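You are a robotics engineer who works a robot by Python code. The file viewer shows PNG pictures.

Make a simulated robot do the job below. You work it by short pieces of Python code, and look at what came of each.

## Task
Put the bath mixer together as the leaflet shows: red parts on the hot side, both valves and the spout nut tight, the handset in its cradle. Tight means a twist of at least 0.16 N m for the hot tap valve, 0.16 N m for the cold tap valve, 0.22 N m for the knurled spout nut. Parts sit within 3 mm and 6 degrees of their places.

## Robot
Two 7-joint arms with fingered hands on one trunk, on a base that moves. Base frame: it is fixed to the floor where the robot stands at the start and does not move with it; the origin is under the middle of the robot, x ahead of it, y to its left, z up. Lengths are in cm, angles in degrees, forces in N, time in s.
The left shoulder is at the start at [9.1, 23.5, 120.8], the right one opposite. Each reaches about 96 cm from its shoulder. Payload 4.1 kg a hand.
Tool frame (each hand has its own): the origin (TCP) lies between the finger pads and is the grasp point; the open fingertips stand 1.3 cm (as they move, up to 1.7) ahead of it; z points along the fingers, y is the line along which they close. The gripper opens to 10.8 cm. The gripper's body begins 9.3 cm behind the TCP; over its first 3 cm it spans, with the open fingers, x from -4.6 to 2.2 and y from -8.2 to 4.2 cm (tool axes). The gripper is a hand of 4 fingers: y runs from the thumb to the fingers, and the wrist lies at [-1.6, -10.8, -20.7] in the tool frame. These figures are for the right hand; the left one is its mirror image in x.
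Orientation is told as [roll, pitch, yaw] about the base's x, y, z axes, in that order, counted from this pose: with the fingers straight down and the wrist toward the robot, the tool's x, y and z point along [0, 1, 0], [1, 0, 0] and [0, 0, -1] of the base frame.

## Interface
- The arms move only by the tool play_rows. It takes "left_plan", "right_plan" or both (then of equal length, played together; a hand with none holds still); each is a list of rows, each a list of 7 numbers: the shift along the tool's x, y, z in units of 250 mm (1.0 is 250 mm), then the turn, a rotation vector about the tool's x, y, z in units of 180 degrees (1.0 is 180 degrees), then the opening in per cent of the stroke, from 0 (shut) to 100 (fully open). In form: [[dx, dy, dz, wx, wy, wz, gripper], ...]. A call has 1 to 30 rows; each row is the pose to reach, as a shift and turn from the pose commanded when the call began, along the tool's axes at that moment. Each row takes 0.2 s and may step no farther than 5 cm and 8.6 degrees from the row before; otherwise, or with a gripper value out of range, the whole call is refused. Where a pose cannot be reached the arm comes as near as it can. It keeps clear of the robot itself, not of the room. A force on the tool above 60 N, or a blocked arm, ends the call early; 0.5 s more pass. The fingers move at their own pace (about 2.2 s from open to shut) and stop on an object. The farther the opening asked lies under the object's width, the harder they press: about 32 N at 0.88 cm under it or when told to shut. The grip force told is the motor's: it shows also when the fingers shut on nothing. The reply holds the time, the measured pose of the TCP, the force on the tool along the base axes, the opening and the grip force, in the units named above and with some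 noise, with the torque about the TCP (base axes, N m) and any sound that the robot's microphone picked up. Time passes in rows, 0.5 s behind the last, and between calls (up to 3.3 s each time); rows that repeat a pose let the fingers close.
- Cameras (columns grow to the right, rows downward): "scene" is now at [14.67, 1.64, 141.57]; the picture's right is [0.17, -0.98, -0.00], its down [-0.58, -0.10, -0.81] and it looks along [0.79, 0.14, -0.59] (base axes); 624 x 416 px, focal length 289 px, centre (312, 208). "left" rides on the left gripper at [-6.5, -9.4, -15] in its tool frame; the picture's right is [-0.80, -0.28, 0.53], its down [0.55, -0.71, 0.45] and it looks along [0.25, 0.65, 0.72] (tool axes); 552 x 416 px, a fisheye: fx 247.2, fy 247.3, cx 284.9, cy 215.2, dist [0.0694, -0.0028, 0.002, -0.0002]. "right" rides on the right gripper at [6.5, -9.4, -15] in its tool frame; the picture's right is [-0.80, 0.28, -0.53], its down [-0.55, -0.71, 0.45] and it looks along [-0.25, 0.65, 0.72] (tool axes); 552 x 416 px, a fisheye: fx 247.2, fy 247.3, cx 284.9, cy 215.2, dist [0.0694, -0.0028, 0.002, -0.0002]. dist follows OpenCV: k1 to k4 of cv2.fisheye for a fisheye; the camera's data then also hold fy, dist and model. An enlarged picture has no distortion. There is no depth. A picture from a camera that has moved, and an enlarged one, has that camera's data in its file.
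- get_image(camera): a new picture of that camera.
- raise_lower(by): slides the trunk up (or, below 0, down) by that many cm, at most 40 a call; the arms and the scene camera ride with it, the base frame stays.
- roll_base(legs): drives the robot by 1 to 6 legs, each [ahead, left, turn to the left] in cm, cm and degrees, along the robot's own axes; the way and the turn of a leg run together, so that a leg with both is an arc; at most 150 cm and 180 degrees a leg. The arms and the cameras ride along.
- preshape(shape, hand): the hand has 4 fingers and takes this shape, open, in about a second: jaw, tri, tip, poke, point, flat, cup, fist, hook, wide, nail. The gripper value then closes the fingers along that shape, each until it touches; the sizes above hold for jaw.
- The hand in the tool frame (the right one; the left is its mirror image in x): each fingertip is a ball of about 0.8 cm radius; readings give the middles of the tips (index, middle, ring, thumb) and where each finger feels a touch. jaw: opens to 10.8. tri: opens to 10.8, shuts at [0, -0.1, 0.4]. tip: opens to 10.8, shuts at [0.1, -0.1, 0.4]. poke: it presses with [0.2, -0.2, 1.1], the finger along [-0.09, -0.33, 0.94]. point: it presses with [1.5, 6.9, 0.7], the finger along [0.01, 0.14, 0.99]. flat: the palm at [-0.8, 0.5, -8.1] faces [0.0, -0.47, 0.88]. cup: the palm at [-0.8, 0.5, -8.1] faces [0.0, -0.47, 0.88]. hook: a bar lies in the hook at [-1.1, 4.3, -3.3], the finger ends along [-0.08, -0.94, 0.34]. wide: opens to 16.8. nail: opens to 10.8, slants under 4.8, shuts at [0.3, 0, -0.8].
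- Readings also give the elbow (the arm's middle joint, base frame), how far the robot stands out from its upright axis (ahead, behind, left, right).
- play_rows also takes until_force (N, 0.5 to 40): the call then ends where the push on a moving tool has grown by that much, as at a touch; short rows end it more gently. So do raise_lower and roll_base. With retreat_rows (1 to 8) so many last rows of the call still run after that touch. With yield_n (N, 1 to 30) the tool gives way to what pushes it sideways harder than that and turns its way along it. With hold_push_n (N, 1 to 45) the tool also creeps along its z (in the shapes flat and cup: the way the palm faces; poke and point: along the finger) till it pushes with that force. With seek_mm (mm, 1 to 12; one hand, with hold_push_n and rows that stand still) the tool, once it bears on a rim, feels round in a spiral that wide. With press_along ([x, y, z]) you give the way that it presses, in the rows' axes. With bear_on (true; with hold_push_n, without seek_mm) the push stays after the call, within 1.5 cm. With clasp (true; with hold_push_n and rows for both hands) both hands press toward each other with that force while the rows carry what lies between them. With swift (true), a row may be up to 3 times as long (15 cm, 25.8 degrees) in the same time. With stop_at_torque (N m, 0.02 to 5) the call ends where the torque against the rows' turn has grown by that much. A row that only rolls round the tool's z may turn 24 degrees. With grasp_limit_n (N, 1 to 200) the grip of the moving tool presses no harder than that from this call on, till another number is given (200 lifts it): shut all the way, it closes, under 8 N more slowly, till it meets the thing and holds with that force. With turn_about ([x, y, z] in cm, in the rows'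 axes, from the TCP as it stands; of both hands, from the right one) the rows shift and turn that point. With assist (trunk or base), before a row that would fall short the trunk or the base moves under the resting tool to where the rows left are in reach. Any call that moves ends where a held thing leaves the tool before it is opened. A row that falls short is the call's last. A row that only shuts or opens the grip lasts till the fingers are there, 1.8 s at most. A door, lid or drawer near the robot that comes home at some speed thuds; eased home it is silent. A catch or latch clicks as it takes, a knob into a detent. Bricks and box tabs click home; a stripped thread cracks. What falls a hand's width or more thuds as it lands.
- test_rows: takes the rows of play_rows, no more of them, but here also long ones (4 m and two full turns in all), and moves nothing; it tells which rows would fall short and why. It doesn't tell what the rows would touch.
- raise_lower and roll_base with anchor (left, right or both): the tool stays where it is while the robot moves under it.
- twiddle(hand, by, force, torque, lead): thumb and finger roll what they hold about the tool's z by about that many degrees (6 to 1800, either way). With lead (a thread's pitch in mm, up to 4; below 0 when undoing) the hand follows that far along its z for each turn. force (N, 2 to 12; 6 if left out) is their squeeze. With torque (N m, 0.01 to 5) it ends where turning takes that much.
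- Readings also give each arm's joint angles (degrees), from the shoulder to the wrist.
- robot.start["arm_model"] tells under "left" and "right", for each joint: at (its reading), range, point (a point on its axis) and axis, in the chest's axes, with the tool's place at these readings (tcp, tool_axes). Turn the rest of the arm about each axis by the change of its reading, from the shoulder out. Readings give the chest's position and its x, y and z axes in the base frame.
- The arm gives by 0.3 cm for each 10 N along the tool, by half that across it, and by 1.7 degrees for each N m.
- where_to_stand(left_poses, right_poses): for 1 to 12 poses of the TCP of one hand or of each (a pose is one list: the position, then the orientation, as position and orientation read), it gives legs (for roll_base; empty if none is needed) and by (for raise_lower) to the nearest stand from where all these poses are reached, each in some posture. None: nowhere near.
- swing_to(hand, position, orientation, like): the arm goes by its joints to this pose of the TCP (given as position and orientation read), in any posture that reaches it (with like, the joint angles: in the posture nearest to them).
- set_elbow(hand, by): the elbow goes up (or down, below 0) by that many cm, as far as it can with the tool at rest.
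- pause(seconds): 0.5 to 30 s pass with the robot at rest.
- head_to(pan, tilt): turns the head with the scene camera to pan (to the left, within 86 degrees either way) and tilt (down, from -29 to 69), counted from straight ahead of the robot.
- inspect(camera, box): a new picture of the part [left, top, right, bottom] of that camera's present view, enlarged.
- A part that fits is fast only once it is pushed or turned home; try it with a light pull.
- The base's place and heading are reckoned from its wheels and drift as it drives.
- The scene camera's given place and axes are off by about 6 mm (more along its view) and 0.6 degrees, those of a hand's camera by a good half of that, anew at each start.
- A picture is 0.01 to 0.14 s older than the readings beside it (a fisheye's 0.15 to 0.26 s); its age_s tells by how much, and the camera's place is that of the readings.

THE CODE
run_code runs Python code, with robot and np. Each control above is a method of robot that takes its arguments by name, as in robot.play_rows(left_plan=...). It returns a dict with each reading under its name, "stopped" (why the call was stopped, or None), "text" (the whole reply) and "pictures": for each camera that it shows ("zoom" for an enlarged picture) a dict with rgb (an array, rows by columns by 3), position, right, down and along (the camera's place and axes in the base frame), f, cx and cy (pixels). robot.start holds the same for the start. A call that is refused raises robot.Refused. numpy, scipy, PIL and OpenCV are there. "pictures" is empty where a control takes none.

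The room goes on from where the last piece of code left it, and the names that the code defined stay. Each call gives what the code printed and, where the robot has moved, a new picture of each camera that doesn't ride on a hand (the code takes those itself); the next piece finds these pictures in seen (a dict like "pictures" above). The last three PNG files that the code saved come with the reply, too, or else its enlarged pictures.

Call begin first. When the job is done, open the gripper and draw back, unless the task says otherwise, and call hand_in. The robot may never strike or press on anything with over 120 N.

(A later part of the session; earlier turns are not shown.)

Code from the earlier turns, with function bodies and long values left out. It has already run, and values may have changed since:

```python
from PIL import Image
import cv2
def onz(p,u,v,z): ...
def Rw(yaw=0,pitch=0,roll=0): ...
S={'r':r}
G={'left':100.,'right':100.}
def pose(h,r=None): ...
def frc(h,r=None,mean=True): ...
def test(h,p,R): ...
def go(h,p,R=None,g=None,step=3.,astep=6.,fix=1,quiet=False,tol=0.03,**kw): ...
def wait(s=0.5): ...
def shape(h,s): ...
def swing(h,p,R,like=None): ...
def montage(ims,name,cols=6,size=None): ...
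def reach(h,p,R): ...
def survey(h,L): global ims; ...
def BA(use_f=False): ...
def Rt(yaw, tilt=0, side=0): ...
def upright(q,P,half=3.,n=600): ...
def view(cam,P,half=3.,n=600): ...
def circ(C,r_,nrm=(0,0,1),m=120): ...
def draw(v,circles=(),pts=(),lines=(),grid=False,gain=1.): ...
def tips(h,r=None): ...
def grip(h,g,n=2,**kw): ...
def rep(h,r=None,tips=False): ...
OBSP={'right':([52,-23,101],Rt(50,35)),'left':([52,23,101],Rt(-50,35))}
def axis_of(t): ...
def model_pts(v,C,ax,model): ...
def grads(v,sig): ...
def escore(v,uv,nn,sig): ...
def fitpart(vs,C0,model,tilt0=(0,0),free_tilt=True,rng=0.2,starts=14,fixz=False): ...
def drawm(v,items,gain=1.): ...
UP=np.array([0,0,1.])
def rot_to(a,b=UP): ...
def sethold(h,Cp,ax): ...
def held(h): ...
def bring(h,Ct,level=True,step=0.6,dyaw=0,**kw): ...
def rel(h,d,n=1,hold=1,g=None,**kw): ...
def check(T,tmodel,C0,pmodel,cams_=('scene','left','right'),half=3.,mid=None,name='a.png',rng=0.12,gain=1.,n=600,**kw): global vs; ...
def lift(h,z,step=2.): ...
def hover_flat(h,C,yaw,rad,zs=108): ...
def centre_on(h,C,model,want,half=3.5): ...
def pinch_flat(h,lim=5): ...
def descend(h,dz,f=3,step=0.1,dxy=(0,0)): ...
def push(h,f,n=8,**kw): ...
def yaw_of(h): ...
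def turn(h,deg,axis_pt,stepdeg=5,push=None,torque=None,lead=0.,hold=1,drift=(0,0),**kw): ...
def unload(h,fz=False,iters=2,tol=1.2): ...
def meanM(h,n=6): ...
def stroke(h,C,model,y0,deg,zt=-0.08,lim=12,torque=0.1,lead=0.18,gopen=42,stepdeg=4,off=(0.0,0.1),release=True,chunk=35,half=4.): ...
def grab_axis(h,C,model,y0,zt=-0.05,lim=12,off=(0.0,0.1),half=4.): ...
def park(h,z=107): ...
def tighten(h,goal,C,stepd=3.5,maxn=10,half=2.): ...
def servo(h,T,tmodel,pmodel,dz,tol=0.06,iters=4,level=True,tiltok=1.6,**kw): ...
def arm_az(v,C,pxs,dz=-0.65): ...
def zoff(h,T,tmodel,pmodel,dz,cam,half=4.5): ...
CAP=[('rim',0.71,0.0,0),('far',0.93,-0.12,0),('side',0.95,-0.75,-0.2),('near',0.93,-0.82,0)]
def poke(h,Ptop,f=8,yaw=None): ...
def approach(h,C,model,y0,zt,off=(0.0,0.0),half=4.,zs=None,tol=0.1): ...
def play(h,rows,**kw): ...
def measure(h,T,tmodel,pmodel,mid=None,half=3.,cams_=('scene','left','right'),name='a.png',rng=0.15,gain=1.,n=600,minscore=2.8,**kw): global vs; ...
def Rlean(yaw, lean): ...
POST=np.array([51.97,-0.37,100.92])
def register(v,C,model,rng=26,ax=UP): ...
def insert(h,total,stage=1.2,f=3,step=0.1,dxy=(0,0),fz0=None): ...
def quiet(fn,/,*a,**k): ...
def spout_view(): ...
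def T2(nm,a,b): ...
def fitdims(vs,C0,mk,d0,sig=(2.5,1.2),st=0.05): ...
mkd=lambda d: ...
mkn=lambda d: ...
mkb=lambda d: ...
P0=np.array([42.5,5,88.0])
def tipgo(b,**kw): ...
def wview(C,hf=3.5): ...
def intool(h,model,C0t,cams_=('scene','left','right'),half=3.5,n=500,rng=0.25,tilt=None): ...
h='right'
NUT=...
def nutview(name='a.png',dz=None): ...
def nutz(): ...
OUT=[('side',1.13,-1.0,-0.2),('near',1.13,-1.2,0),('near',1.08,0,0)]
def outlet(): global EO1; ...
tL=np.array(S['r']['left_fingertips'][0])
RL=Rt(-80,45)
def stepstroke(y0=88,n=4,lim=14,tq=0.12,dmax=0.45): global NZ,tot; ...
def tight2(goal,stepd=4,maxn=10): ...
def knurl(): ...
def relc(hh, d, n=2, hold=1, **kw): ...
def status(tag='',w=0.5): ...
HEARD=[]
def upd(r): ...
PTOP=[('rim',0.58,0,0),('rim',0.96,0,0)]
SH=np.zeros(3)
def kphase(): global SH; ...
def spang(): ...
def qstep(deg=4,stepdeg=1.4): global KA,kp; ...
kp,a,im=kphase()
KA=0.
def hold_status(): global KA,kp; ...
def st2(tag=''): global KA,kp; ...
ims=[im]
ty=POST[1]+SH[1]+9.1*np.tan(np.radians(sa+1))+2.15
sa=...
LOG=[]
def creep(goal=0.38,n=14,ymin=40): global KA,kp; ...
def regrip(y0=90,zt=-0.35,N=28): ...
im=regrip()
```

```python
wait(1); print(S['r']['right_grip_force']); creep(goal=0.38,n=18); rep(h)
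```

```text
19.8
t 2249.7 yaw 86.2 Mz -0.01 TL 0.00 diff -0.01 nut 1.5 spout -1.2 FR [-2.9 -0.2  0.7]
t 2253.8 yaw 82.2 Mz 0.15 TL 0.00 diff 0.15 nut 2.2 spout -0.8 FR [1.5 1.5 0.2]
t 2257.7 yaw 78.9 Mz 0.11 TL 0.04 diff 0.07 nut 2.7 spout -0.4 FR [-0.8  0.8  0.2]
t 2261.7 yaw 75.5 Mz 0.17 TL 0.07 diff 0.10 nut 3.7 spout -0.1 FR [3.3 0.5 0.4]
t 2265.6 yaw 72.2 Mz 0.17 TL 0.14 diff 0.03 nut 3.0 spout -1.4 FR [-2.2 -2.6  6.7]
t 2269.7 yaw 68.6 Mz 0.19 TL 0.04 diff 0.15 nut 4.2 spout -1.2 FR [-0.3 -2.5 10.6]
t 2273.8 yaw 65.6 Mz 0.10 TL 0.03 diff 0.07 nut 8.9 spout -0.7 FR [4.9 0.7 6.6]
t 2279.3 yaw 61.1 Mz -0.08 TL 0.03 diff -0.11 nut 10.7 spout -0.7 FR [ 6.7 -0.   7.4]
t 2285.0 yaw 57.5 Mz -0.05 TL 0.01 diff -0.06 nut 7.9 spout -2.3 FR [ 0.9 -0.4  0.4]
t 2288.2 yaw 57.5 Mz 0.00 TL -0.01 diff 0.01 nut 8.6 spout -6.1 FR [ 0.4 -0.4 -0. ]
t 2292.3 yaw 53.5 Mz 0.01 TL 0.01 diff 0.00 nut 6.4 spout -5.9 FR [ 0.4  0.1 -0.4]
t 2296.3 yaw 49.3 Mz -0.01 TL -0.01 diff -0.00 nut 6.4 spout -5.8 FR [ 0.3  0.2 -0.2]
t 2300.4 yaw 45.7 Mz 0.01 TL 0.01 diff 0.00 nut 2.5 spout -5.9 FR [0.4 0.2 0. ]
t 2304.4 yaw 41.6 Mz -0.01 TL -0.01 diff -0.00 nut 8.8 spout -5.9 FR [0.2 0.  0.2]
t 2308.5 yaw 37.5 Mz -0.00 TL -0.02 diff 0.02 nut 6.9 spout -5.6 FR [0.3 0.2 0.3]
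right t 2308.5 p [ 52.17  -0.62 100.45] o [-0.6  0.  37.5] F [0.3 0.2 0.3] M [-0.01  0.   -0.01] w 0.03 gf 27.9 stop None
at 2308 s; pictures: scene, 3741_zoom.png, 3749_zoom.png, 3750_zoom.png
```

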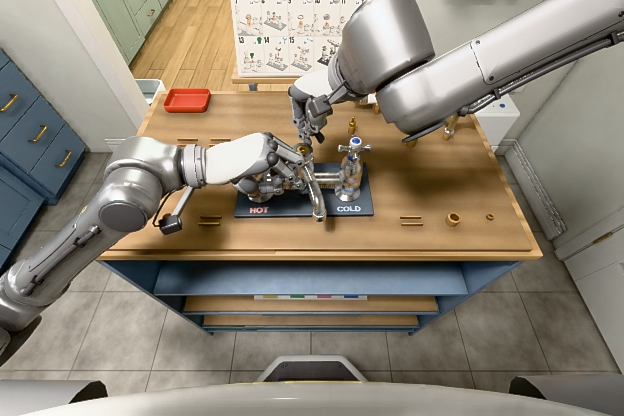

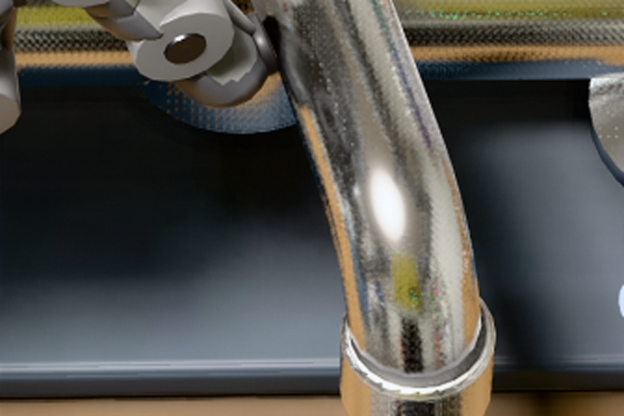

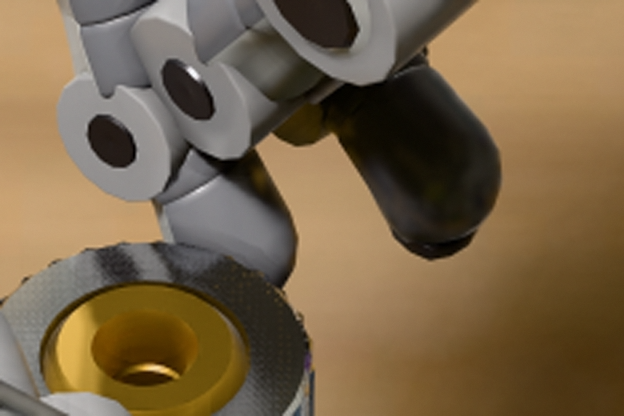

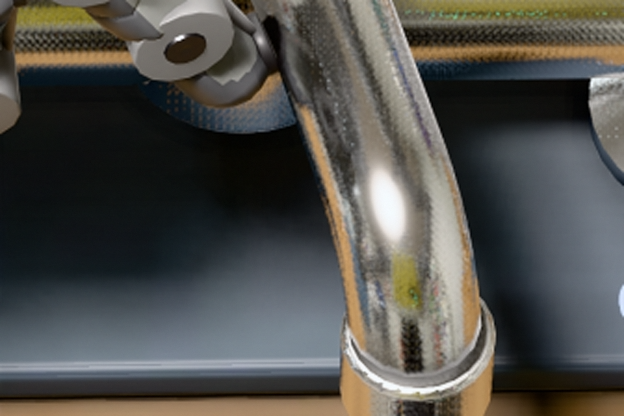

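```python
rep('left',tips=True); rep(h,tips=True)
r=rel(h,[0.5,-0.3,1.5],n=4,until_force=4); print(r.get('stopped'))
r=rel(h,[0,0,7],n=6,until_force=4); print(r.get('stopped'))
vs=[view(c,np.array([49,1.5,97.]),13,700) for c in('scene','right')]
montage([v['rgb'] for v in vs if v is not None],'a.png'); print(HEARD)
```

```text
left t 2308.5 p [43.21  1.47 98.4 ] o [  0.4 -45.2 -80. ] F [-0.1  0.2  0.4] M [0.   0.01 0.  ] w 0.0 gf 0.1 stop None
    tips [[-0.25, 0.07, 0.32], [0.93, -0.41, -5.0], [2.65, -0.84, -5.92], [-0.62, -0.51, -4.49]] q [18.4, 43.6, -27.3, 144.2, 75.8, -41.1, -14.2]
right t 2308.5 p [ 52.17  -0.62 100.45] o [-0.6  0.  37.5] F [0.3 0.2 0.3] M [-0.01  0.   -0.01] w 0.03 gf 27.9 stop None
    tips [[0.89, -0.14, 0.24], [-1.12, -1.17, -0.51], [-2.77, -0.41, -7.07], [0.59, 1.69, -0.67]] q [104.9, 53.7, -103.3, 136.2, 49.1, -50.9, 86.2]
None
None
[]
at 2313 s; pictures: scene, a.png
```

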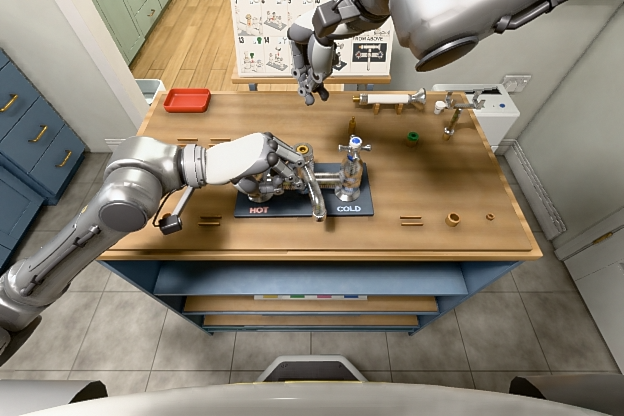

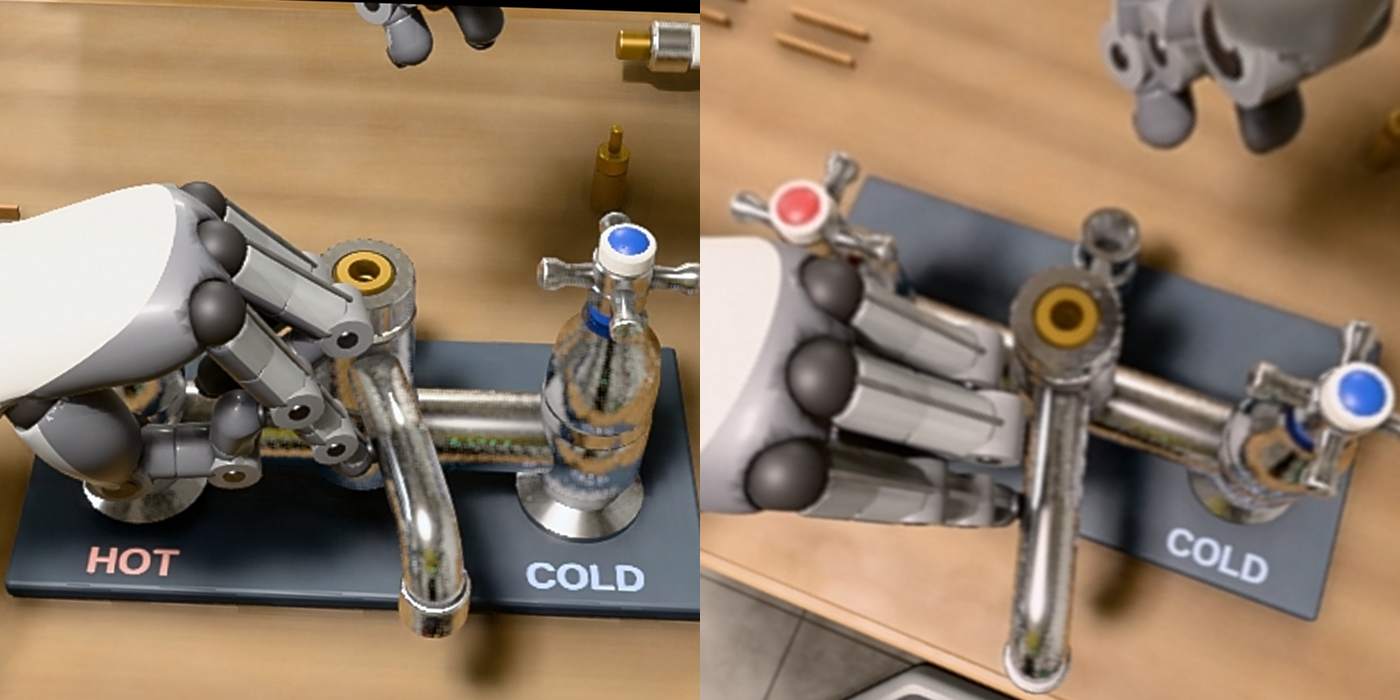

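```python
rel('left',[-0.3,0.4,0],n=2,until_force=3)
r=upd(robot.raise_lower(by=9,until_force=4)); print(r.get('stopped')); wait(.5); rep('left')
go('left',[50,24,109],Rt(-55,35),fix=0,quiet=True,step=2)
go('left',[51,24.5,116],OBSP['left'][1],fix=0,quiet=True,step=2)
shape(h,'tri'); grip(h,45,n=6)
go(h,[56,-20,119],Rw(70),fix=0,quiet=True)
upd(robot.raise_lower(by=-9)); wait(.5)
go('left',[51,24.5,101],OBSP['left'][1],fix=0,quiet=True); go(h,[51,-22,108],OBSP['right'][1],fix=0,quiet=True); go(h,[51,-22,101],OBSP['right'][1],fix=0,quiet=True); wait(1)
rep('left',tips=True); rep(h,tips=True)
P0=np.array([49.8,0.9,100.9])
vs=[view(c,P0+[0,0,-4],13,700) for c in('scene','left','right')]
montage([v['rgb'] for v in vs if v is not None],'a.png',cols=3)
```

```text
None
left t 2321.5 p [ 43.01   1.94 107.43] o [  0.4 -45.2 -80. ] F [ 0.2  0.1 -0.5] M [0.03 0.01 0.  ] w 0.0 gf 0.1 stop None
left t 2322.8 p [ 44.36   5.42 107.62] o [ -0.5 -43.6 -76.1] F [-0.4  0.2  0.5] M [ 0.01 -0.   -0.02] w 0.0 gf 0.0 stop None
    | left hand out of reach, approached as far as the arm can: row 3 (row 3: joint 4 at its end (1 is at the shoulder); short by 0.8 cm and 1.0 degrees)
    tips [[-0.35, 0.09, 0.35], [0.93, -0.41, -5.0], [2.65, -0.84, -5.92], [-0.62, -0.51, -4.49]] q [10.8, 9.2, 2.4, 144.2, 78.3, -85.3, -22.3]
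Traceback (most recent call last):
  File "code169", line 4, in <module>
    go('left',[50,24,109],Rt(-55,35),fix=0,quiet=True,step=2)
    ~~^^^^^^^^^^^^^^^^^^^^^^^^^^^^^^^^^^^^^^^^^^^^^^^^^^^^^^^
  File "code11", line 46, in go
    r=play(h,rows,**kw)
  File "code87", line 6, in play
    if 'out of reach' in r['text']: rep(h,r,tips=True); raise RuntimeError('fell short')
                                                        ^^^^^^^^^^^^^^^^^^^^^^^^^^^^^^^^
RuntimeError: fell short
at 2323 s; pictures: scene
```

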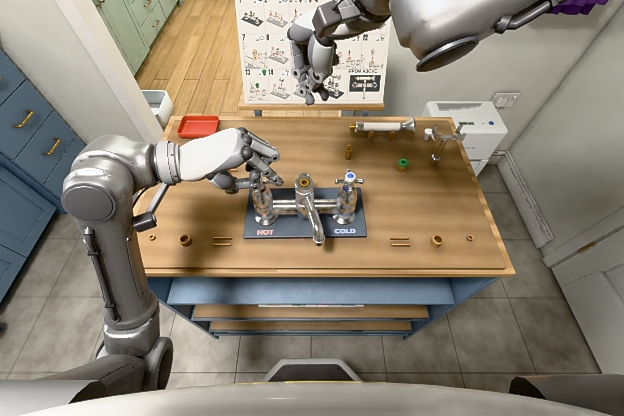

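```python
shape(h,'tri'); grip(h,45,n=6)
go(h,[56,-20,119],Rw(70),fix=0,quiet=True)
R0=pose('left')[1]
print(test('left',[53,8,111],R0).split('\n')[0])
go('left',[53,8,111],R0,fix=0,quiet=True,step=2)
go('left',[56,26,114],Rt(-55,35),fix=0,quiet=True,step=2); rep('left',tips=True); print(S['r']['left_elbow'])
upd(robot.raise_lower(by=-9)); wait(.5)
print(test('left',[51,24.5,101],OBSP['left'][1]).split('\n')[0])
```

```text
left hand would fall short: row 1, 2, 3, 4, 5, 6, 7, 8 (row 1: joint 4 at its end (1 is at the shoulder); short by 0.8 cm and 7.0 degrees; another posture of the arm reaches the last pose; with assist the robot looks for a place from which the rows are in reach)
left t 2334.0 p [ 44.35   5.42 107.55] o [ -0.5 -43.5 -75.5] F [-0.3 -0.1  0. ] M [-0.02 -0.01  0.02] w 0.0 gf 0.1 stop None
    | left hand out of reach, approached as far as the arm can: row 1 (row 1: joint 4 at its end (1 is at the shoulder); short by 0.4 cm and 3.0 degrees)
    tips [[-0.35, 0.09, 0.35], [0.93, -0.41, -5.0], [2.65, -0.84, -5.92], [-0.62, -0.51, -4.49]] q [10.6, 9.2, 2.4, 144.2, 77.9, -85.2, -22.3]
Traceback (most recent call last):
  File "code170", line 6, in <module>
    go('left',[53,8,111],R0,fix=0,quiet=True,step=2)
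    ~~^^^^^^^^^^^^^^^^^^^^^^^^^^^^^^^^^^^^^^^^^^^^^^
  File "code11", line 46, in go
    r=play(h,rows,**kw)
  File "code87", line 6, in play
    if 'out of reach' in r['text']: rep(h,r,tips=True); raise RuntimeError('fell short')
                                                        ^^^^^^^^^^^^^^^^^^^^^^^^^^^^^^^^
RuntimeError: fell short
at 2334 s; pictures: scene
```

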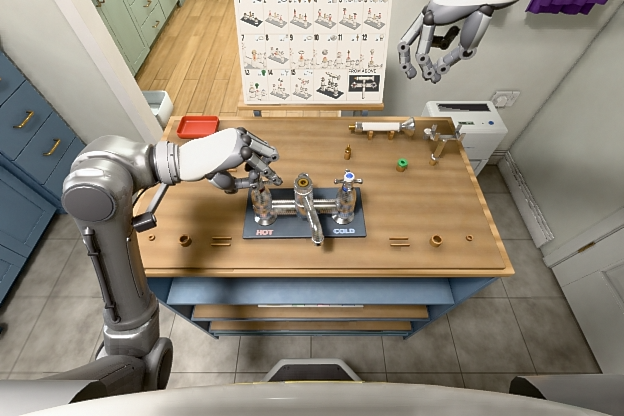

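```python
upd(robot.raise_lower(by=8)); print(S['r']['left_elbow'])
p,R0=pose('left')
for d in ([4,0,0],[4,0,-2],[4,-2,0],[0,-3,0]): print(d,test('left',p+d,R0).split('\n')[0][:150])
r=upd(robot.set_elbow(hand='left',by=15)); rep('left',tips=True); print(S['r']['left_elbow'])
p,R0=pose('left')
for d in ([4,0,0],[9,3,0]): print(d,test('left',p+d,R0).split('\n')[0][:150])
```

```text
[36.62, 30.99, 97.58]
[4, 0, 0] left hand would fall short: row 1, 2, 3, 4, 5, 6, 7, 8 (row 1: joint 4 at its end (1 is at the shoulder); short by 0.4 cm and 7.0 degrees; another pos
[4, 0, -2] left hand would fall short: row 1, 2, 3, 4, 5, 6, 7, 8 (row 1: joint 4 at its end (1 is at the shoulder); short by 0.5 cm and 7.0 degrees; another pos
[4, -2, 0] left hand would fall short: row 1, 2, 3, 4, 5, 6, 7, 8 (row 1: joint 4 at its end (1 is at the shoulder); short by 0.4 cm and 7.0 degrees; another pos
[0, -3, 0] left hand would fall short: row 1, 2, 3, 4, 5, 6, 7, 8 (row 1: joint 4 at its end (1 is at the shoulder); short by 0.2 cm and 7.0 degrees; another pos
left t 2339.9 p [ 44.49   5.55 115.5 ] o [ -0.5 -43.5 -75.5] F [ 0.3 -0.8  0.2] M [-0.   -0.03  0.01] w 0.0 gf 0.0 stop None
    | left hand out of reach, approached as far as the arm can: row 1
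    tips [[-0.35, 0.09, 0.35], [0.93, -0.41, -5.0], [2.65, -0.84, -5.92], [-0.62, -0.51, -4.49]] q [11.1, 31.4, -9.8, 144.3, 80.0, -60.5, -18.1]
[34.65, 43.82, 101.95]
[4, 0, 0] left hand would fall short: row 1, 2, 3, 4, 5, 6, 7, 8 (row 1: joint 4 at its end (1 is at the shoulder); short by 0.4 cm and 7.0 degrees; another pos
[9, 3, 0] left hand would fall short: row 1, 2, 3, 4, 5, 6, 7, 8 (row 1: joint 4 at its end (1 is at the shoulder); short by 0.8 cm and 7.0 degrees; another pos
at 2341 s; pictures: scene
```

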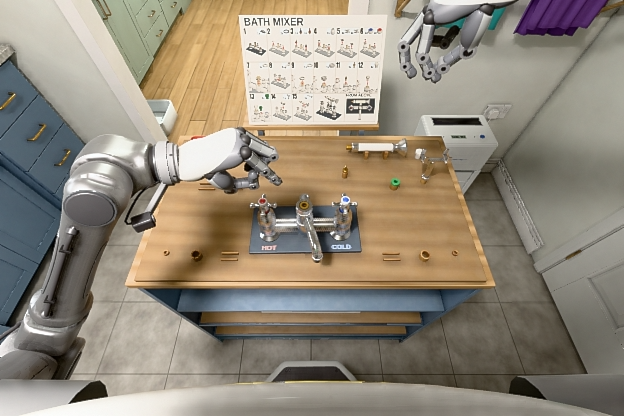

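```python
upd(robot.raise_lower(by=7)); print(S['r']['trunk travel left (down, up)'], S['r']['chest position'])
try:
    swing('left',[56,27,128],OBSP['left'][1],like=[10,70,-8,132,80,-40,0])
except robot.Refused as e: print('refused',e)
rep('left',tips=True); print(S['r']['left_elbow'],S['r']['chest position']); rep(h)
```

```text
[-91.7, 2.3] [24.5, -1.46, 140.94]
refused it found no way there; nothing moved
left t 2344.1 p [ 44.42   5.54 122.44] o [ -0.5 -43.5 -75.5] F [ 0.   0.8 -0.1] M [-0.01  0.   -0.02] w 0.0 gf 0.1 stop None
    tips [[-0.35, 0.09, 0.35], [0.93, -0.41, -5.0], [2.65, -0.84, -5.92], [-0.62, -0.51, -4.49]] q [11.1, 31.8, -10.1, 144.3, 79.9, -59.9, -18.1]
[34.7, 44.06, 109.57] [24.5, -1.46, 140.94]
right t 2344.1 p [ 55.91 -19.87 133.88] o [ 0.2 -0.2 69.9] F [ 0.2  0.7 -0.8] M [-0.03  0.02  0.04] w 2.39 gf 0.1 stop None
at 2344 s; pictures: scene
```

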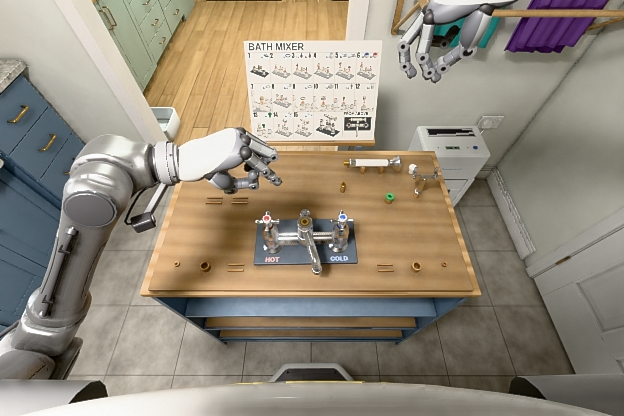

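```python
rep(h,tips=True)
for j in robot.start['arm_model']['left']['joints'] if 'joints' in robot.start['arm_model']['left'] else []: print(j['range'])
print(robot.start['arm_model']['left'].keys() if isinstance(robot.start['arm_model']['left'],dict) else '')
p,R0=pose('left')
for row in ([0,0,0,0,0,0],[0.1,0,0,0,0,0],[0,0.1,0,0,0,0],[0,-0.1,0,0,0,0],[0,0,0.1,0,0,0],[0,0,-0.1,0,0,0],[0,0,0,0.04,0,0],[0,0,0,-0.04,0,0],[0,0,0,0,0.04,0],[0,0,0,0,-0.04,0],[0,0,0,0,0,0.04],[0,0,0,0,0,-0.04]):
    print(row,robot.test_rows(left_plan=[row+[0.]])['text'].split('\n')[0][:200])
```

```text
right t 2344.1 p [ 55.91 -19.87 133.88] o [ 0.2 -0.2 69.9] F [ 0.2  0.7 -0.8] M [-0.03  0.02  0.04] w 2.39 gf 0.1 stop None
    tips [[0.7, -0.45, -0.43], [-0.95, 3.17, 0.44], [-2.71, -0.66, -6.02], [0.45, 0.84, -0.81]] q [110.0, 81.4, -95.8, 120.9, 124.2, -45.6, -18.3]
dict_keys(['at', 'range', 'point', 'axis', 'slides', 'tcp', 'tool_axes'])
[0, 0, 0, 0, 0, 0] every row is in reach
[0.1, 0, 0, 0, 0, 0] every row is in reach
[0, 0.1, 0, 0, 0, 0] every row is in reach
[0, -0.1, 0, 0, 0, 0] every row is in reach
[0, 0, 0.1, 0, 0, 0] every row is in reach
[0, 0, -0.1, 0, 0, 0] left hand would fall short: row 1 (row 1: joint 4 at its end (1 is at the shoulder); short by 1.8 cm and 0.0 degrees; another posture of the arm reaches the last pose; with assist the robot looks for 
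[0, 0, 0, 0.04, 0, 0] left hand would fall short: row 1 (row 1: joint 4 at its end (1 is at the shoulder); short by 0.2 cm and 4.0 degrees; another posture of the arm reaches the last pose; with assist the robot looks for 
[0, 0, 0, -0.04, 0, 0] every row is in reach
[0, 0, 0, 0, 0.04, 0] left hand would fall short: row 1 (row 1: joint 4 at its end (1 is at the shoulder); short by 0.0 cm and 7.0 degrees; another posture of the arm reaches the last pose; with assist the robot looks for 
[0, 0, 0, 0, -0.04, 0] every row is in reach
[0, 0, 0, 0, 0, 0.04] every row is in reach
[0, 0, 0, 0, 0, -0.04] left hand would fall short: row 1 (row 1: joint 4 at its end (1 is at the shoulder); short by 0.0 cm and 7.0 degrees; another posture of the arm reaches the last pose; with assist the robot looks for
at 2349 s; pictures: scene
```

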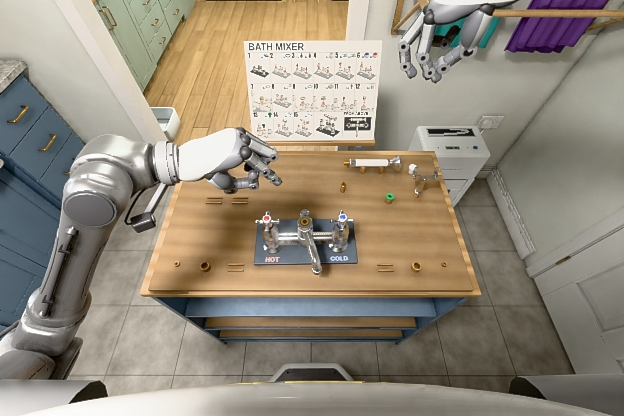

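```python
R0=np.array([[0,1,0],[1,0,0],[0,0,-1.]])
print(pose('left')[1].round(3)); print(Rt(-75.5,43.5).round(3))
shape(h,'tri'); wait(2); rep(h,tips=True)
```

```text
[[ 0.97   0.182  0.164]
 [ 0.245 -0.702 -0.669]
 [-0.006  0.688 -0.725]]
[[ 0.968  0.182  0.172]
 [ 0.25  -0.702 -0.666]
 [ 0.     0.688 -0.725]]
right t 2353.8 p [ 55.89 -19.91 133.92] o [ 0.3 -0.2 69.9] F [-0.1  0.1  0.1] M [-0.03  0.04  0.04] w 3.01 gf 0.1 stop None
    tips [[0.64, -0.65, 0.08], [-0.85, 6.24, 0.5], [-2.71, -0.66, -6.02], [0.42, 0.75, -0.32]] q [110.0, 81.5, -95.7, 120.9, 124.3, -45.7, -18.3]
at 2354 s; pictures: scene
```

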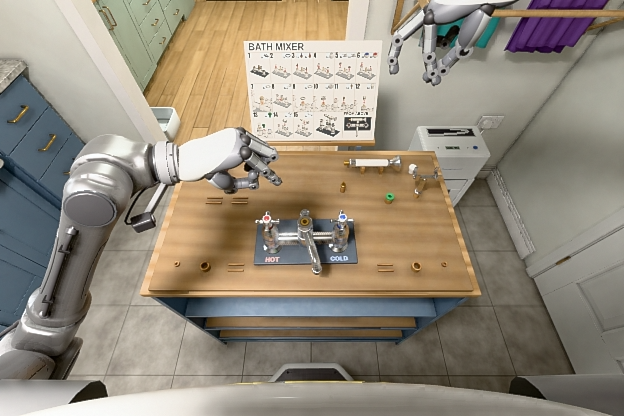

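```python
for s in ('fist','hook','flat','tri'):
    shape(h,s); wait(1.5); print(s,S['r']['right_fingertips'],S['r']['right_grip_width'],S['r']['right_grip_force'])
montage([view('right',pose(h)[0]+[0,0,3],8,600)['rgb']],'a.png')
```

```text
fist [[0.93, 0.31, -1.51], [-1.14, -0.54, -6.09], [-2.69, -1.13, -6.74], [0.85, 2.41, -1.86]] 0.0 0.2
hook [[0.9, 5.19, -1.26], [-1.11, 3.95, -1.15], [-3.1, 3.25, -1.66], [1.2, 4.54, -2.17]] 4.01 0.1
flat [[1.29, 10.32, -2.75], [-1.09, 11.37, -2.12], [-3.46, 10.49, -2.6], [1.4, 5.39, -3.0]] 0.01 0.2
tri [[0.9, 6.11, 0.38], [-0.84, 6.18, 0.43], [-2.64, -0.73, -6.06], [-0.69, -6.14, 0.23]] 10.55 0.1
at 2367 s; pictures: scene, a.png
```

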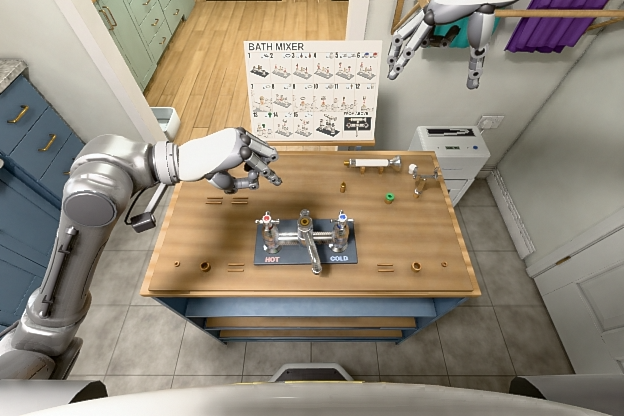

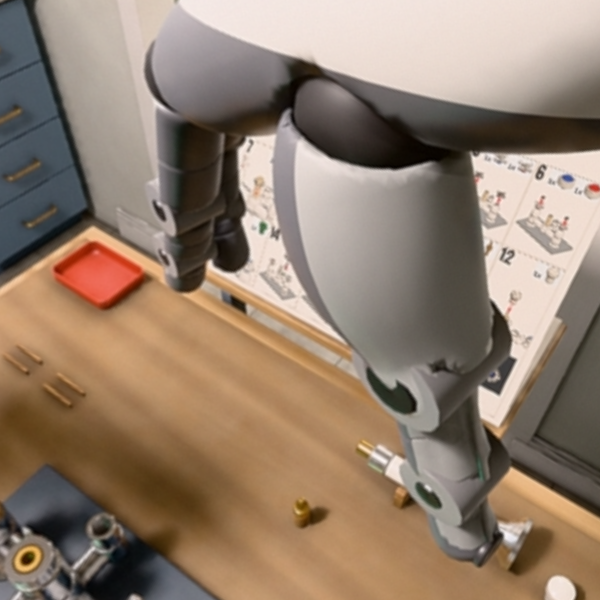

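```python
grip(h,45,n=6)
p,Rl=pose('left')
print(test('left',[54,8,124],Rl).split('\n')[0])
go('left',[54,8,124],Rl,fix=0,quiet=True,step=2); rep('left',tips=True)
print(test('left',[56,26,131],OBSP['left'][1]).split('\n')[0])
go('left',[56,26,131],OBSP['left'][1],fix=0,quiet=True,step=2); rep('left',tips=True); print(S['r']['left_elbow'])
```

```text
every row is in reach
left t 2371.2 p [ 53.91   7.98 124.08] o [ -0.5 -43.5 -75.5] F [-0.4 -0.6  0.5] M [ 0.01 -0.02  0.01] w 0.0 gf 0.1 stop None
    tips [[-0.35, 0.09, 0.35], [0.93, -0.41, -5.0], [2.65, -0.84, -5.92], [-0.62, -0.51, -4.49]] q [21.9, 33.4, -6.8, 128.3, 90.0, -61.5, -25.1]
every row is in reach
left t 2373.6 p [ 56.21  26.07 130.94] o [ -0.3 -35.1 -50. ] F [-0.2  0.3 -0.3] M [-0.04 -0.03  0.04] w 0.0 gf 0.0 stop None
    tips [[-0.35, 0.09, 0.35], [0.93, -0.41, -5.0], [2.65, -0.84, -5.92], [-0.62, -0.51, -4.49]] q [16.8, 49.2, 11.6, 133.1, 82.7, -64.8, -4.8]
[35.29, 53.58, 118.81]
at 2374 s; pictures: scene
```

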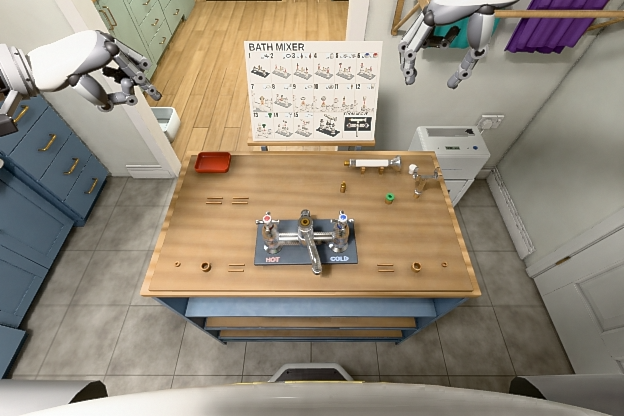

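```python
upd(robot.raise_lower(by=-23.8)); wait(.5); print(S['r']['chest position'])
go('left',[52,25,101],OBSP['left'][1],fix=0,quiet=True)
go(h,[52,-22,109],OBSP['right'][1],fix=0,quiet=True); go(h,[52,-22,101],OBSP['right'][1],fix=0,quiet=True); wait(1)
rep('left',tips=True); rep(h,tips=True)
P0=np.array([49.8,0.9,100.9])
vs=[view(c,P0+[0,0,-4],14,700) for c in('scene','left','right')]
montage([v['rgb'] for v in vs if v is not None],'a.png',cols=3)
vs=[view(c,P0+[0,0,-1],3.5,600) for c in('scene','left','right')]
PN=PTOP+[('rim',1.77,-0.25,0),('side',1.81,-1.5,-0.4),('near',1.79,-1.6,0),('near',1.8,-1.92,0)]
C1,a1,f=fitpart(vs,P0,PN,rng=0.6,starts=20); print(C1,np.degrees(a1[:2]),f)
montage([drawm(v,[(C1,a1,PN)]) for v in vs],'b.png',cols=3)
```

```text
[24.46, -1.36, 117.23]
left t 2383.6 p [ 51.86  24.79 101.08] o [  0.1 -34.7 -50.2] F [-0.4 -0.1 -0. ] M [ 0.    0.01 -0.02] w 0.0 gf 0.1 stop None
    tips [[-0.35, 0.09, 0.35], [0.93, -0.41, -5.0], [2.65, -0.84, -5.92], [-0.62, -0.51, -4.49]] q [6.1, 44.5, 11.1, 139.6, 78.0, -62.6, -8.4]
right t 2383.6 p [ 51.88 -21.83 100.87] o [ -0.  -34.9  49.9] F [-0.   0.   0.1] M [-0.   -0.01  0.02] w 4.81 gf 0.0 stop None
    tips [[0.97, 3.22, 0.53], [-1.0, 3.15, 0.51], [-2.64, -0.73, -6.06], [-0.34, -3.14, 0.3]] q [20.1, 88.6, -41.5, 136.0, 18.4, -5.3, 56.2]
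[ 49.319   1.003 100.852] [-0.766 -0.921] 4.269921289017932
at 2384 s; pictures: scene, b.png
```

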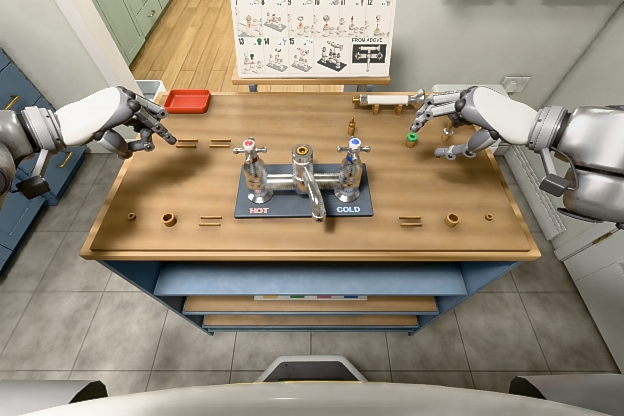

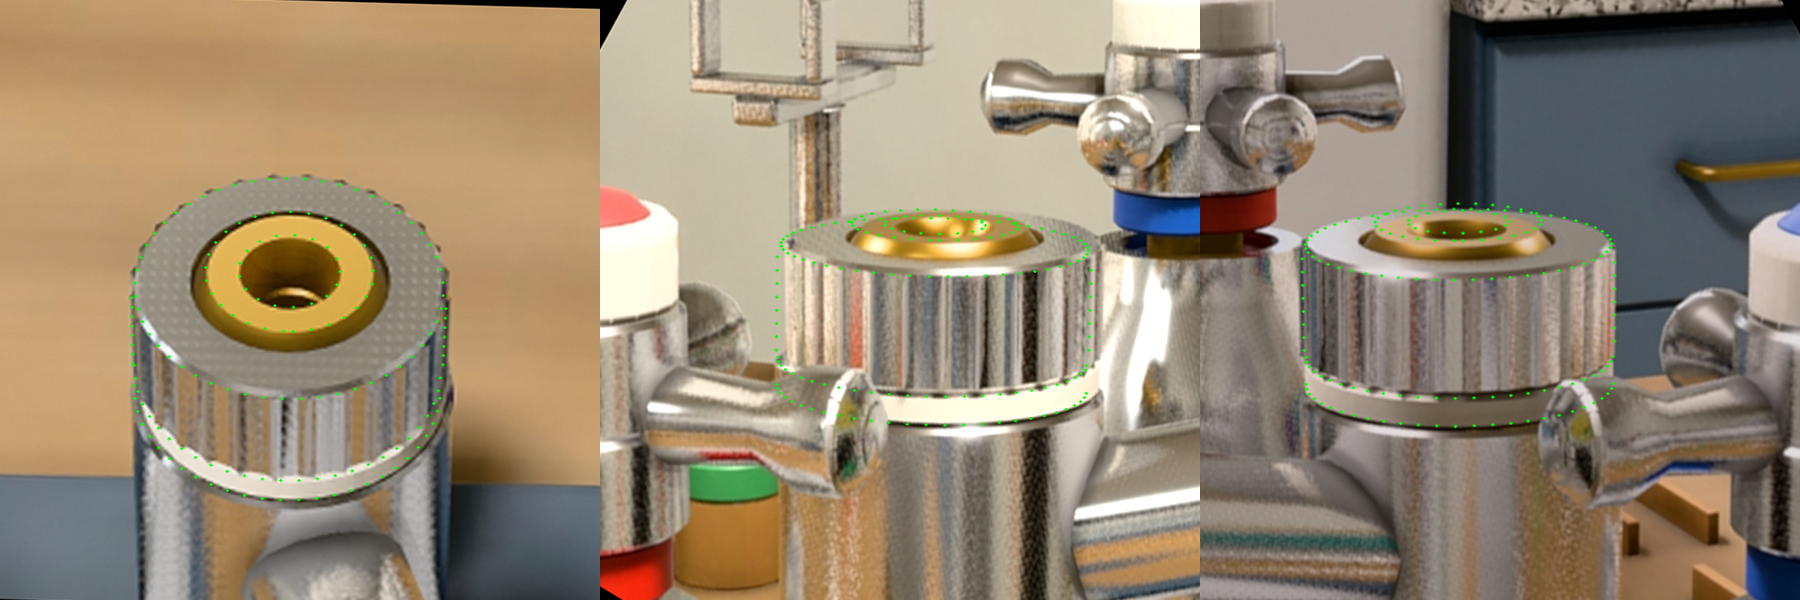

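```python
POST0=POST.copy(); POST=np.array([49.34,1.0,100.9]); SH=np.zeros(3)
print(CAP)
def fit1(C0,model,half=2.5,cams_=('scene',),rng=0.3,n=400):
    vs=[v for v in (view(c,C0,half,n) for c in cams_) if v is not None]
    C,a,f=fitpart(vs,C0,model,free_tilt=False,fixz=True,rng=rng,starts=8); return C,f,drawm(vs[0],[(C,UP,model)])
def blob(C0,kind,half=2.5):
    v=view('scene',C0,half,400); a=v['rgb'].astype(int); R_,G_,B_=a[...,0],a[...,1],a[...,2]
    m=((B_>R_+70)&(B_>150)) if kind=='blue' else ((R_>G_+70)&(R_>170))
    n,lab,st,cen=cv2.connectedComponentsWithStats(m.astype(np.uint8)); i=1+np.argmax(st[1:,4])
    hull=cv2.convexHull(np.argwhere(lab==i)[:,::-1].astype(np.int32)); (u,w),_,_=cv2.fitEllipse(hull); P=onz(v,u,w,102.8)
    return P,draw(v,pts=[P])
Pr,i1=blob(POST+[0.2,9,1.9],'red'); Pb,i2=blob(POST+[-0.1,-9,1.9],'blue'); Pp,f,i3=fit1(POST,PTOP)
print(Pr,Pb,Pp,f); MY=np.degrees(np.arctan2(-(Pr-Pb)[0],(Pr-Pb)[1])); print('mixer yaw',MY,'cold-post yaw',np.degrees(np.arctan2(-(Pp-Pb)[0],(Pp-Pb)[1])))
a=np.radians(-17); EO1,f,i4=fit1(POST+[-10.45*np.cos(a),10.45*np.sin(a),-5.2],OUT,half=3,rng=0.8); d=EO1-Pp; print(EO1,f,np.hypot(*d[:2]),np.degrees(np.arctan2(d[1],-d[0]))+MY)
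montage([i1,i2,i3,i4],'a.png',cols=4)
```

```text
[('rim', 0.71, 0.0, 0), ('far', 0.93, -0.12, 0), ('side', 0.95, -0.75, -0.2), ('near', 0.93, -0.82, 0)]
[ 48.984   9.904 102.8  ] [ 49.172  -8.009 102.8  ] [ 49.221   0.991 100.9  ] 8.643321796668161
mixer yaw 0.5989421552586321 cold-post yaw -0.31407486229366693
[39.518 -1.822 95.7  ] 4.81471326381601 10.102863579997871 -15.568976393437877
at 2384 s; pictures: a.png
```

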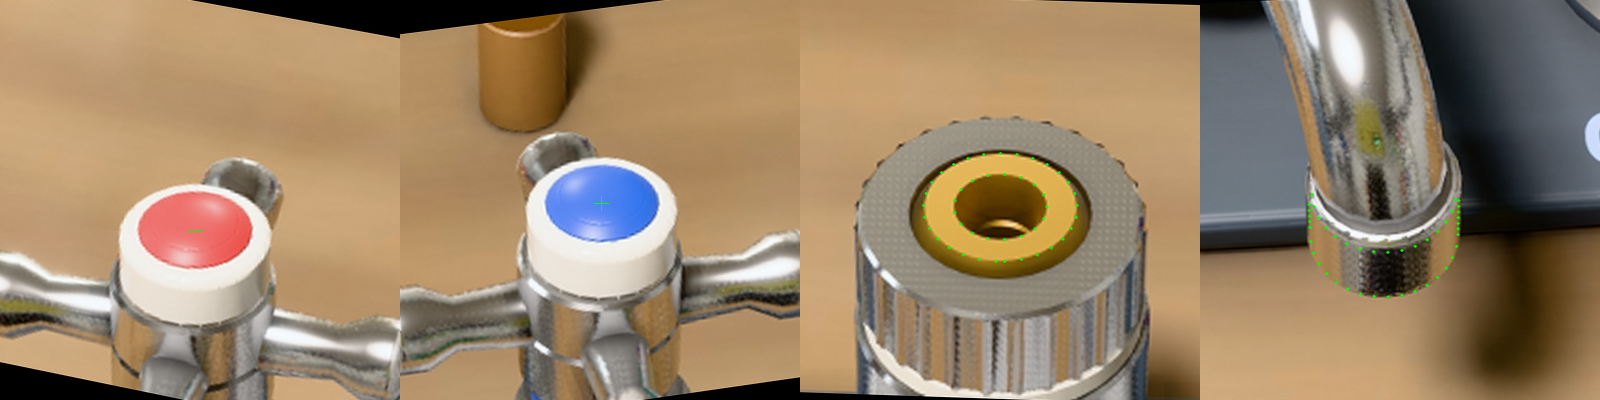

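```python
lift(h,110); go(h,[50,-6,109],Rw(90),fix=0,quiet=True)
upd(robot.raise_lower(by=5)); wait(.5)
for b in ([42,22,102],[40.4,5,98.2],[40.4,2.8,98.2]): print(test('left',np.array(b)-RL@tL,RL).split('\n')[0][:100])
tipgo([43,22,102],fix=0,quiet=True,step=2); tipgo([40.6,16,100],fix=0,quiet=True,step=2)
r=tipgo([40.4,5,98.2],fix=0,step=1.5,until_force=3,quiet=True); assert not r.get('stopped')
r=tipgo([40.4,2.7,98.2],fix=1,tol=0.1,step=0.5,until_force=3); rep('left',tips=True)
def regrip(y0=90,zt=-0.25,N=28,gclose=10):
    if G[h]<40: grip(h,45,n=4); wait(.5)
    C=POST+SH+[0,0,-0.23]; R=Rw(y0); off=np.array([0.0,-0.1,0]); c=C+[0,0,zt]-R@off
    if pose(h)[0][2]>c[2]+1:
        go(h,[c[0],c[1],pose(h)[0][2]],R,fix=0,quiet=True); r=go(h,c+[0,0,2.5],R,step=1.5,fix=1,tol=0.1,quiet=True,until_force=4); assert not r.get('stopped')
    r=go(h,c,R,step=0.8,astep=6,fix=1,tol=0.1,quiet=True,until_force=4); assert not r.get('stopped')
    for i in range(5):
        wait(.5); d,im=quiet(centre_on,h,C,NUT,off[:2],half=4); dz=c[2]-pose(h)[0][2]
        if np.linalg.norm(d)<0.1 and abs(dz)<0.12: break
        rel(h,np.clip(d,-.3,.3)*0.6+[0,0,dz*0.6])
    grip(h,gclose,n=8,grasp_limit_n=12); grip(h,gclose,n=4,grasp_limit_n=N); rep(h); return im
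def spang():
    global EO1
    C,f,_=fit1(EO1,OUT,half=3,rng=0.5); EO1=C; d=C-(POST+SH); return round(np.degrees(np.arctan2(d[1],-d[0]))+MY,1)
kp,a,_=kphase(); KA=0.; print(SH,kp,a,spang())
im=regrip()
montage([im,view('right',POST+SH+[0,0,-1],4,600)['rgb'],view('scene',POST+SH+[-3,3,-1],9,600)['rgb']],'a.png',cols=3)
```

```text
every row is in reach
every row is in reach
every row is in reach
left t 2401.4 p [40.71  2.98 98.53] o [  0.  -44.9 -79.7] F [-0.1  1.  -0.5] M [-0.02 -0.02 -0.01] w 0.0 gf 0.0 stop None
left t 2401.4 p [40.71  2.98 98.53] o [  0.  -44.9 -79.7] F [-0.1  1.  -0.5] M [-0.02 -0.02 -0.01] w 0.0 gf 0.0 stop None
    tips [[-0.35, 0.09, 0.35], [0.93, -0.41, -5.0], [2.65, -0.84, -5.92], [-0.62, -0.51, -4.49]] q [3.3, 25.5, -14.0, 143.9, 79.3, -62.1, -29.3]
[-0.119 -0.016  0.   ] 3.6 47.4 -15.4
right t 2419.5 p [ 49.42   1.   100.35] o [ 0.2 -0.1 90.1] F [-0.1 -1.7  0.2] M [ 0.01 -0.    0.01] w 2.37 gf 20.0 stop None
    | right_touch: [[0.76, 1.7, 0.45], [-0.68, 1.37, 0.35], -, [-0.25, -1.83, 0.31]]
at 2420 s; pictures: scene, a.png
```

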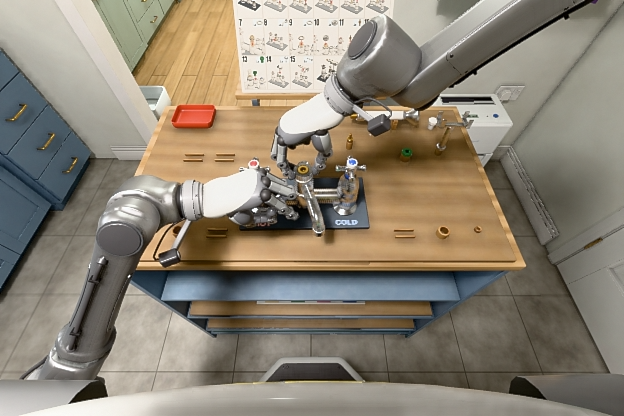

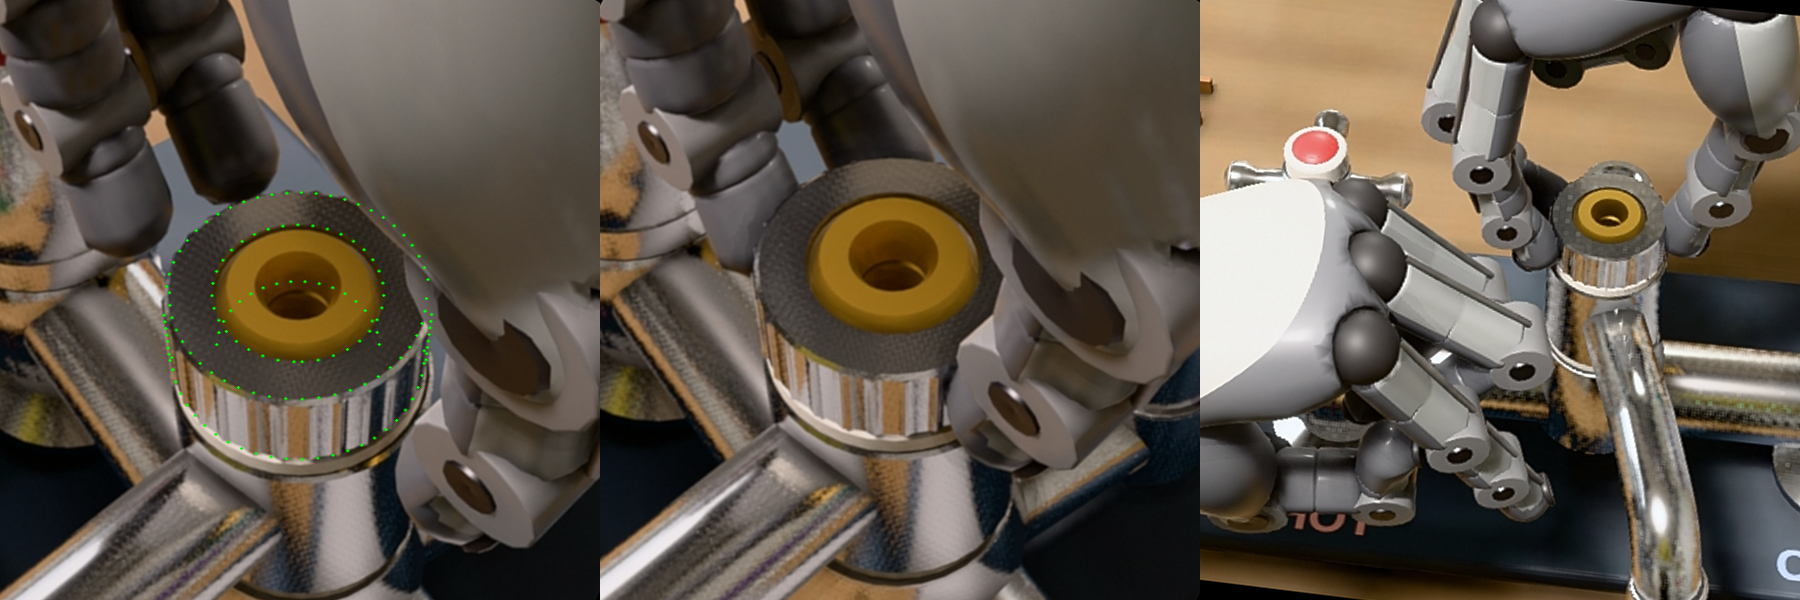

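```python
def series(n=8,deg=6,Mmax=0.55,ymin=36):
    global KA,kp
    for i in range(n):
        p,R=pose(h); r=quiet(turn,h,deg,p+R@np.array([0.0,-0.1,0]),stepdeg=2); M0=r['right_moment'][2]; FL=frc('left'); FR=frc(h); T=r.get('right_touch'); w=r['right_grip_width']
        bad=np.linalg.norm(FR)>6.5 or w<1.9 or T is None or any(T[k] is None for k in (0,1,3)) or max(abs(T[k][2]-0.38) for k in (0,1,3))>0.4
        if bad: grip(h,45,n=4)
        ph,a,im=kphase(); d=(ph-kp+3)%(360/28)-3; KA+=d; kp=ph; sa=spang()
        print('yaw',yaw_of(h).round(1),'Mz',M0,'TL %.2f'%(0.09*FL[1]),'nut',round(KA,1),'(%.1f)'%d,a,'spout',sa,'FR',FR.round(1),'w',w,'gf',r['right_grip_force'],'SH',SH[:2].round(2),'BAD %s'%T if bad else '')
        if bad or M0>Mmax or HEARD or yaw_of(h)<ymin: return bad,M0
        if np.linalg.norm(FR[:2])>3.5: rel(h,[FR[0]*0.018,FR[1]*0.018,0])
    return False,M0
print(series())
```

```text
yaw 84.1 Mz 0.02 TL 0.01 nut 0.1 (0.1) 34.3 spout -15.0 FR [ 0.9 -2.1  2.6] w 2.27 gf 27.6 SH [-0.12 -0.01] 
yaw 78.1 Mz 0.07 TL 0.03 nut -1.2 (-1.3) 47.7 spout -14.3 FR [ 1.5 -1.8 -0.3] w 2.24 gf 28.1 SH [-0.12 -0.01] 
yaw 72.5 Mz 0.16 TL -0.05 nut 0.4 (1.6) 44.9 spout -13.7 FR [ 0.4 -2.  -0.7] w 2.3 gf 28.2 SH [-0.12 -0.01] 
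yaw 66.3 Mz 0.2 TL -0.02 nut -1.1 (-1.5) 44.6 spout -13.6 FR [-0.4 -1.3  0.1] w 2.23 gf 28.2 SH [-0.12 -0.02] 
yaw 60.4 Mz 0.22 TL -0.05 nut -0.6 (0.5) 42.3 spout -12.8 FR [ 1.7 -2.1  0.1] w 2.23 gf 28.8 SH [-0.12 -0.01] 
yaw 54.5 Mz 0.24 TL 0.12 nut 0.5 (1.1) 45.5 spout -13.4 FR [ 1.8 -1.2  0.8] w 2.27 gf 28.5 SH [-0.13 -0.01] 
yaw 48.8 Mz 0.28 TL 0.05 nut 0.6 (0.1) 36.2 spout -13.3 FR [ 1.8 -4.7 -0.4] w 2.27 gf 28.3 SH [-0.12 -0.  ] 
yaw 42.8 Mz 0.27 TL 0.02 nut -1.6 (-2.2) 40.9 spout -13.1 FR [-0.6 -1.8  0.1] w 2.28 gf 27.9 SH [-0.13 -0.01] 
(False, 0.27)
at 2431 s; pictures: scene, 3909_zoom.png, 3913_zoom.png, 3914_zoom.png
```

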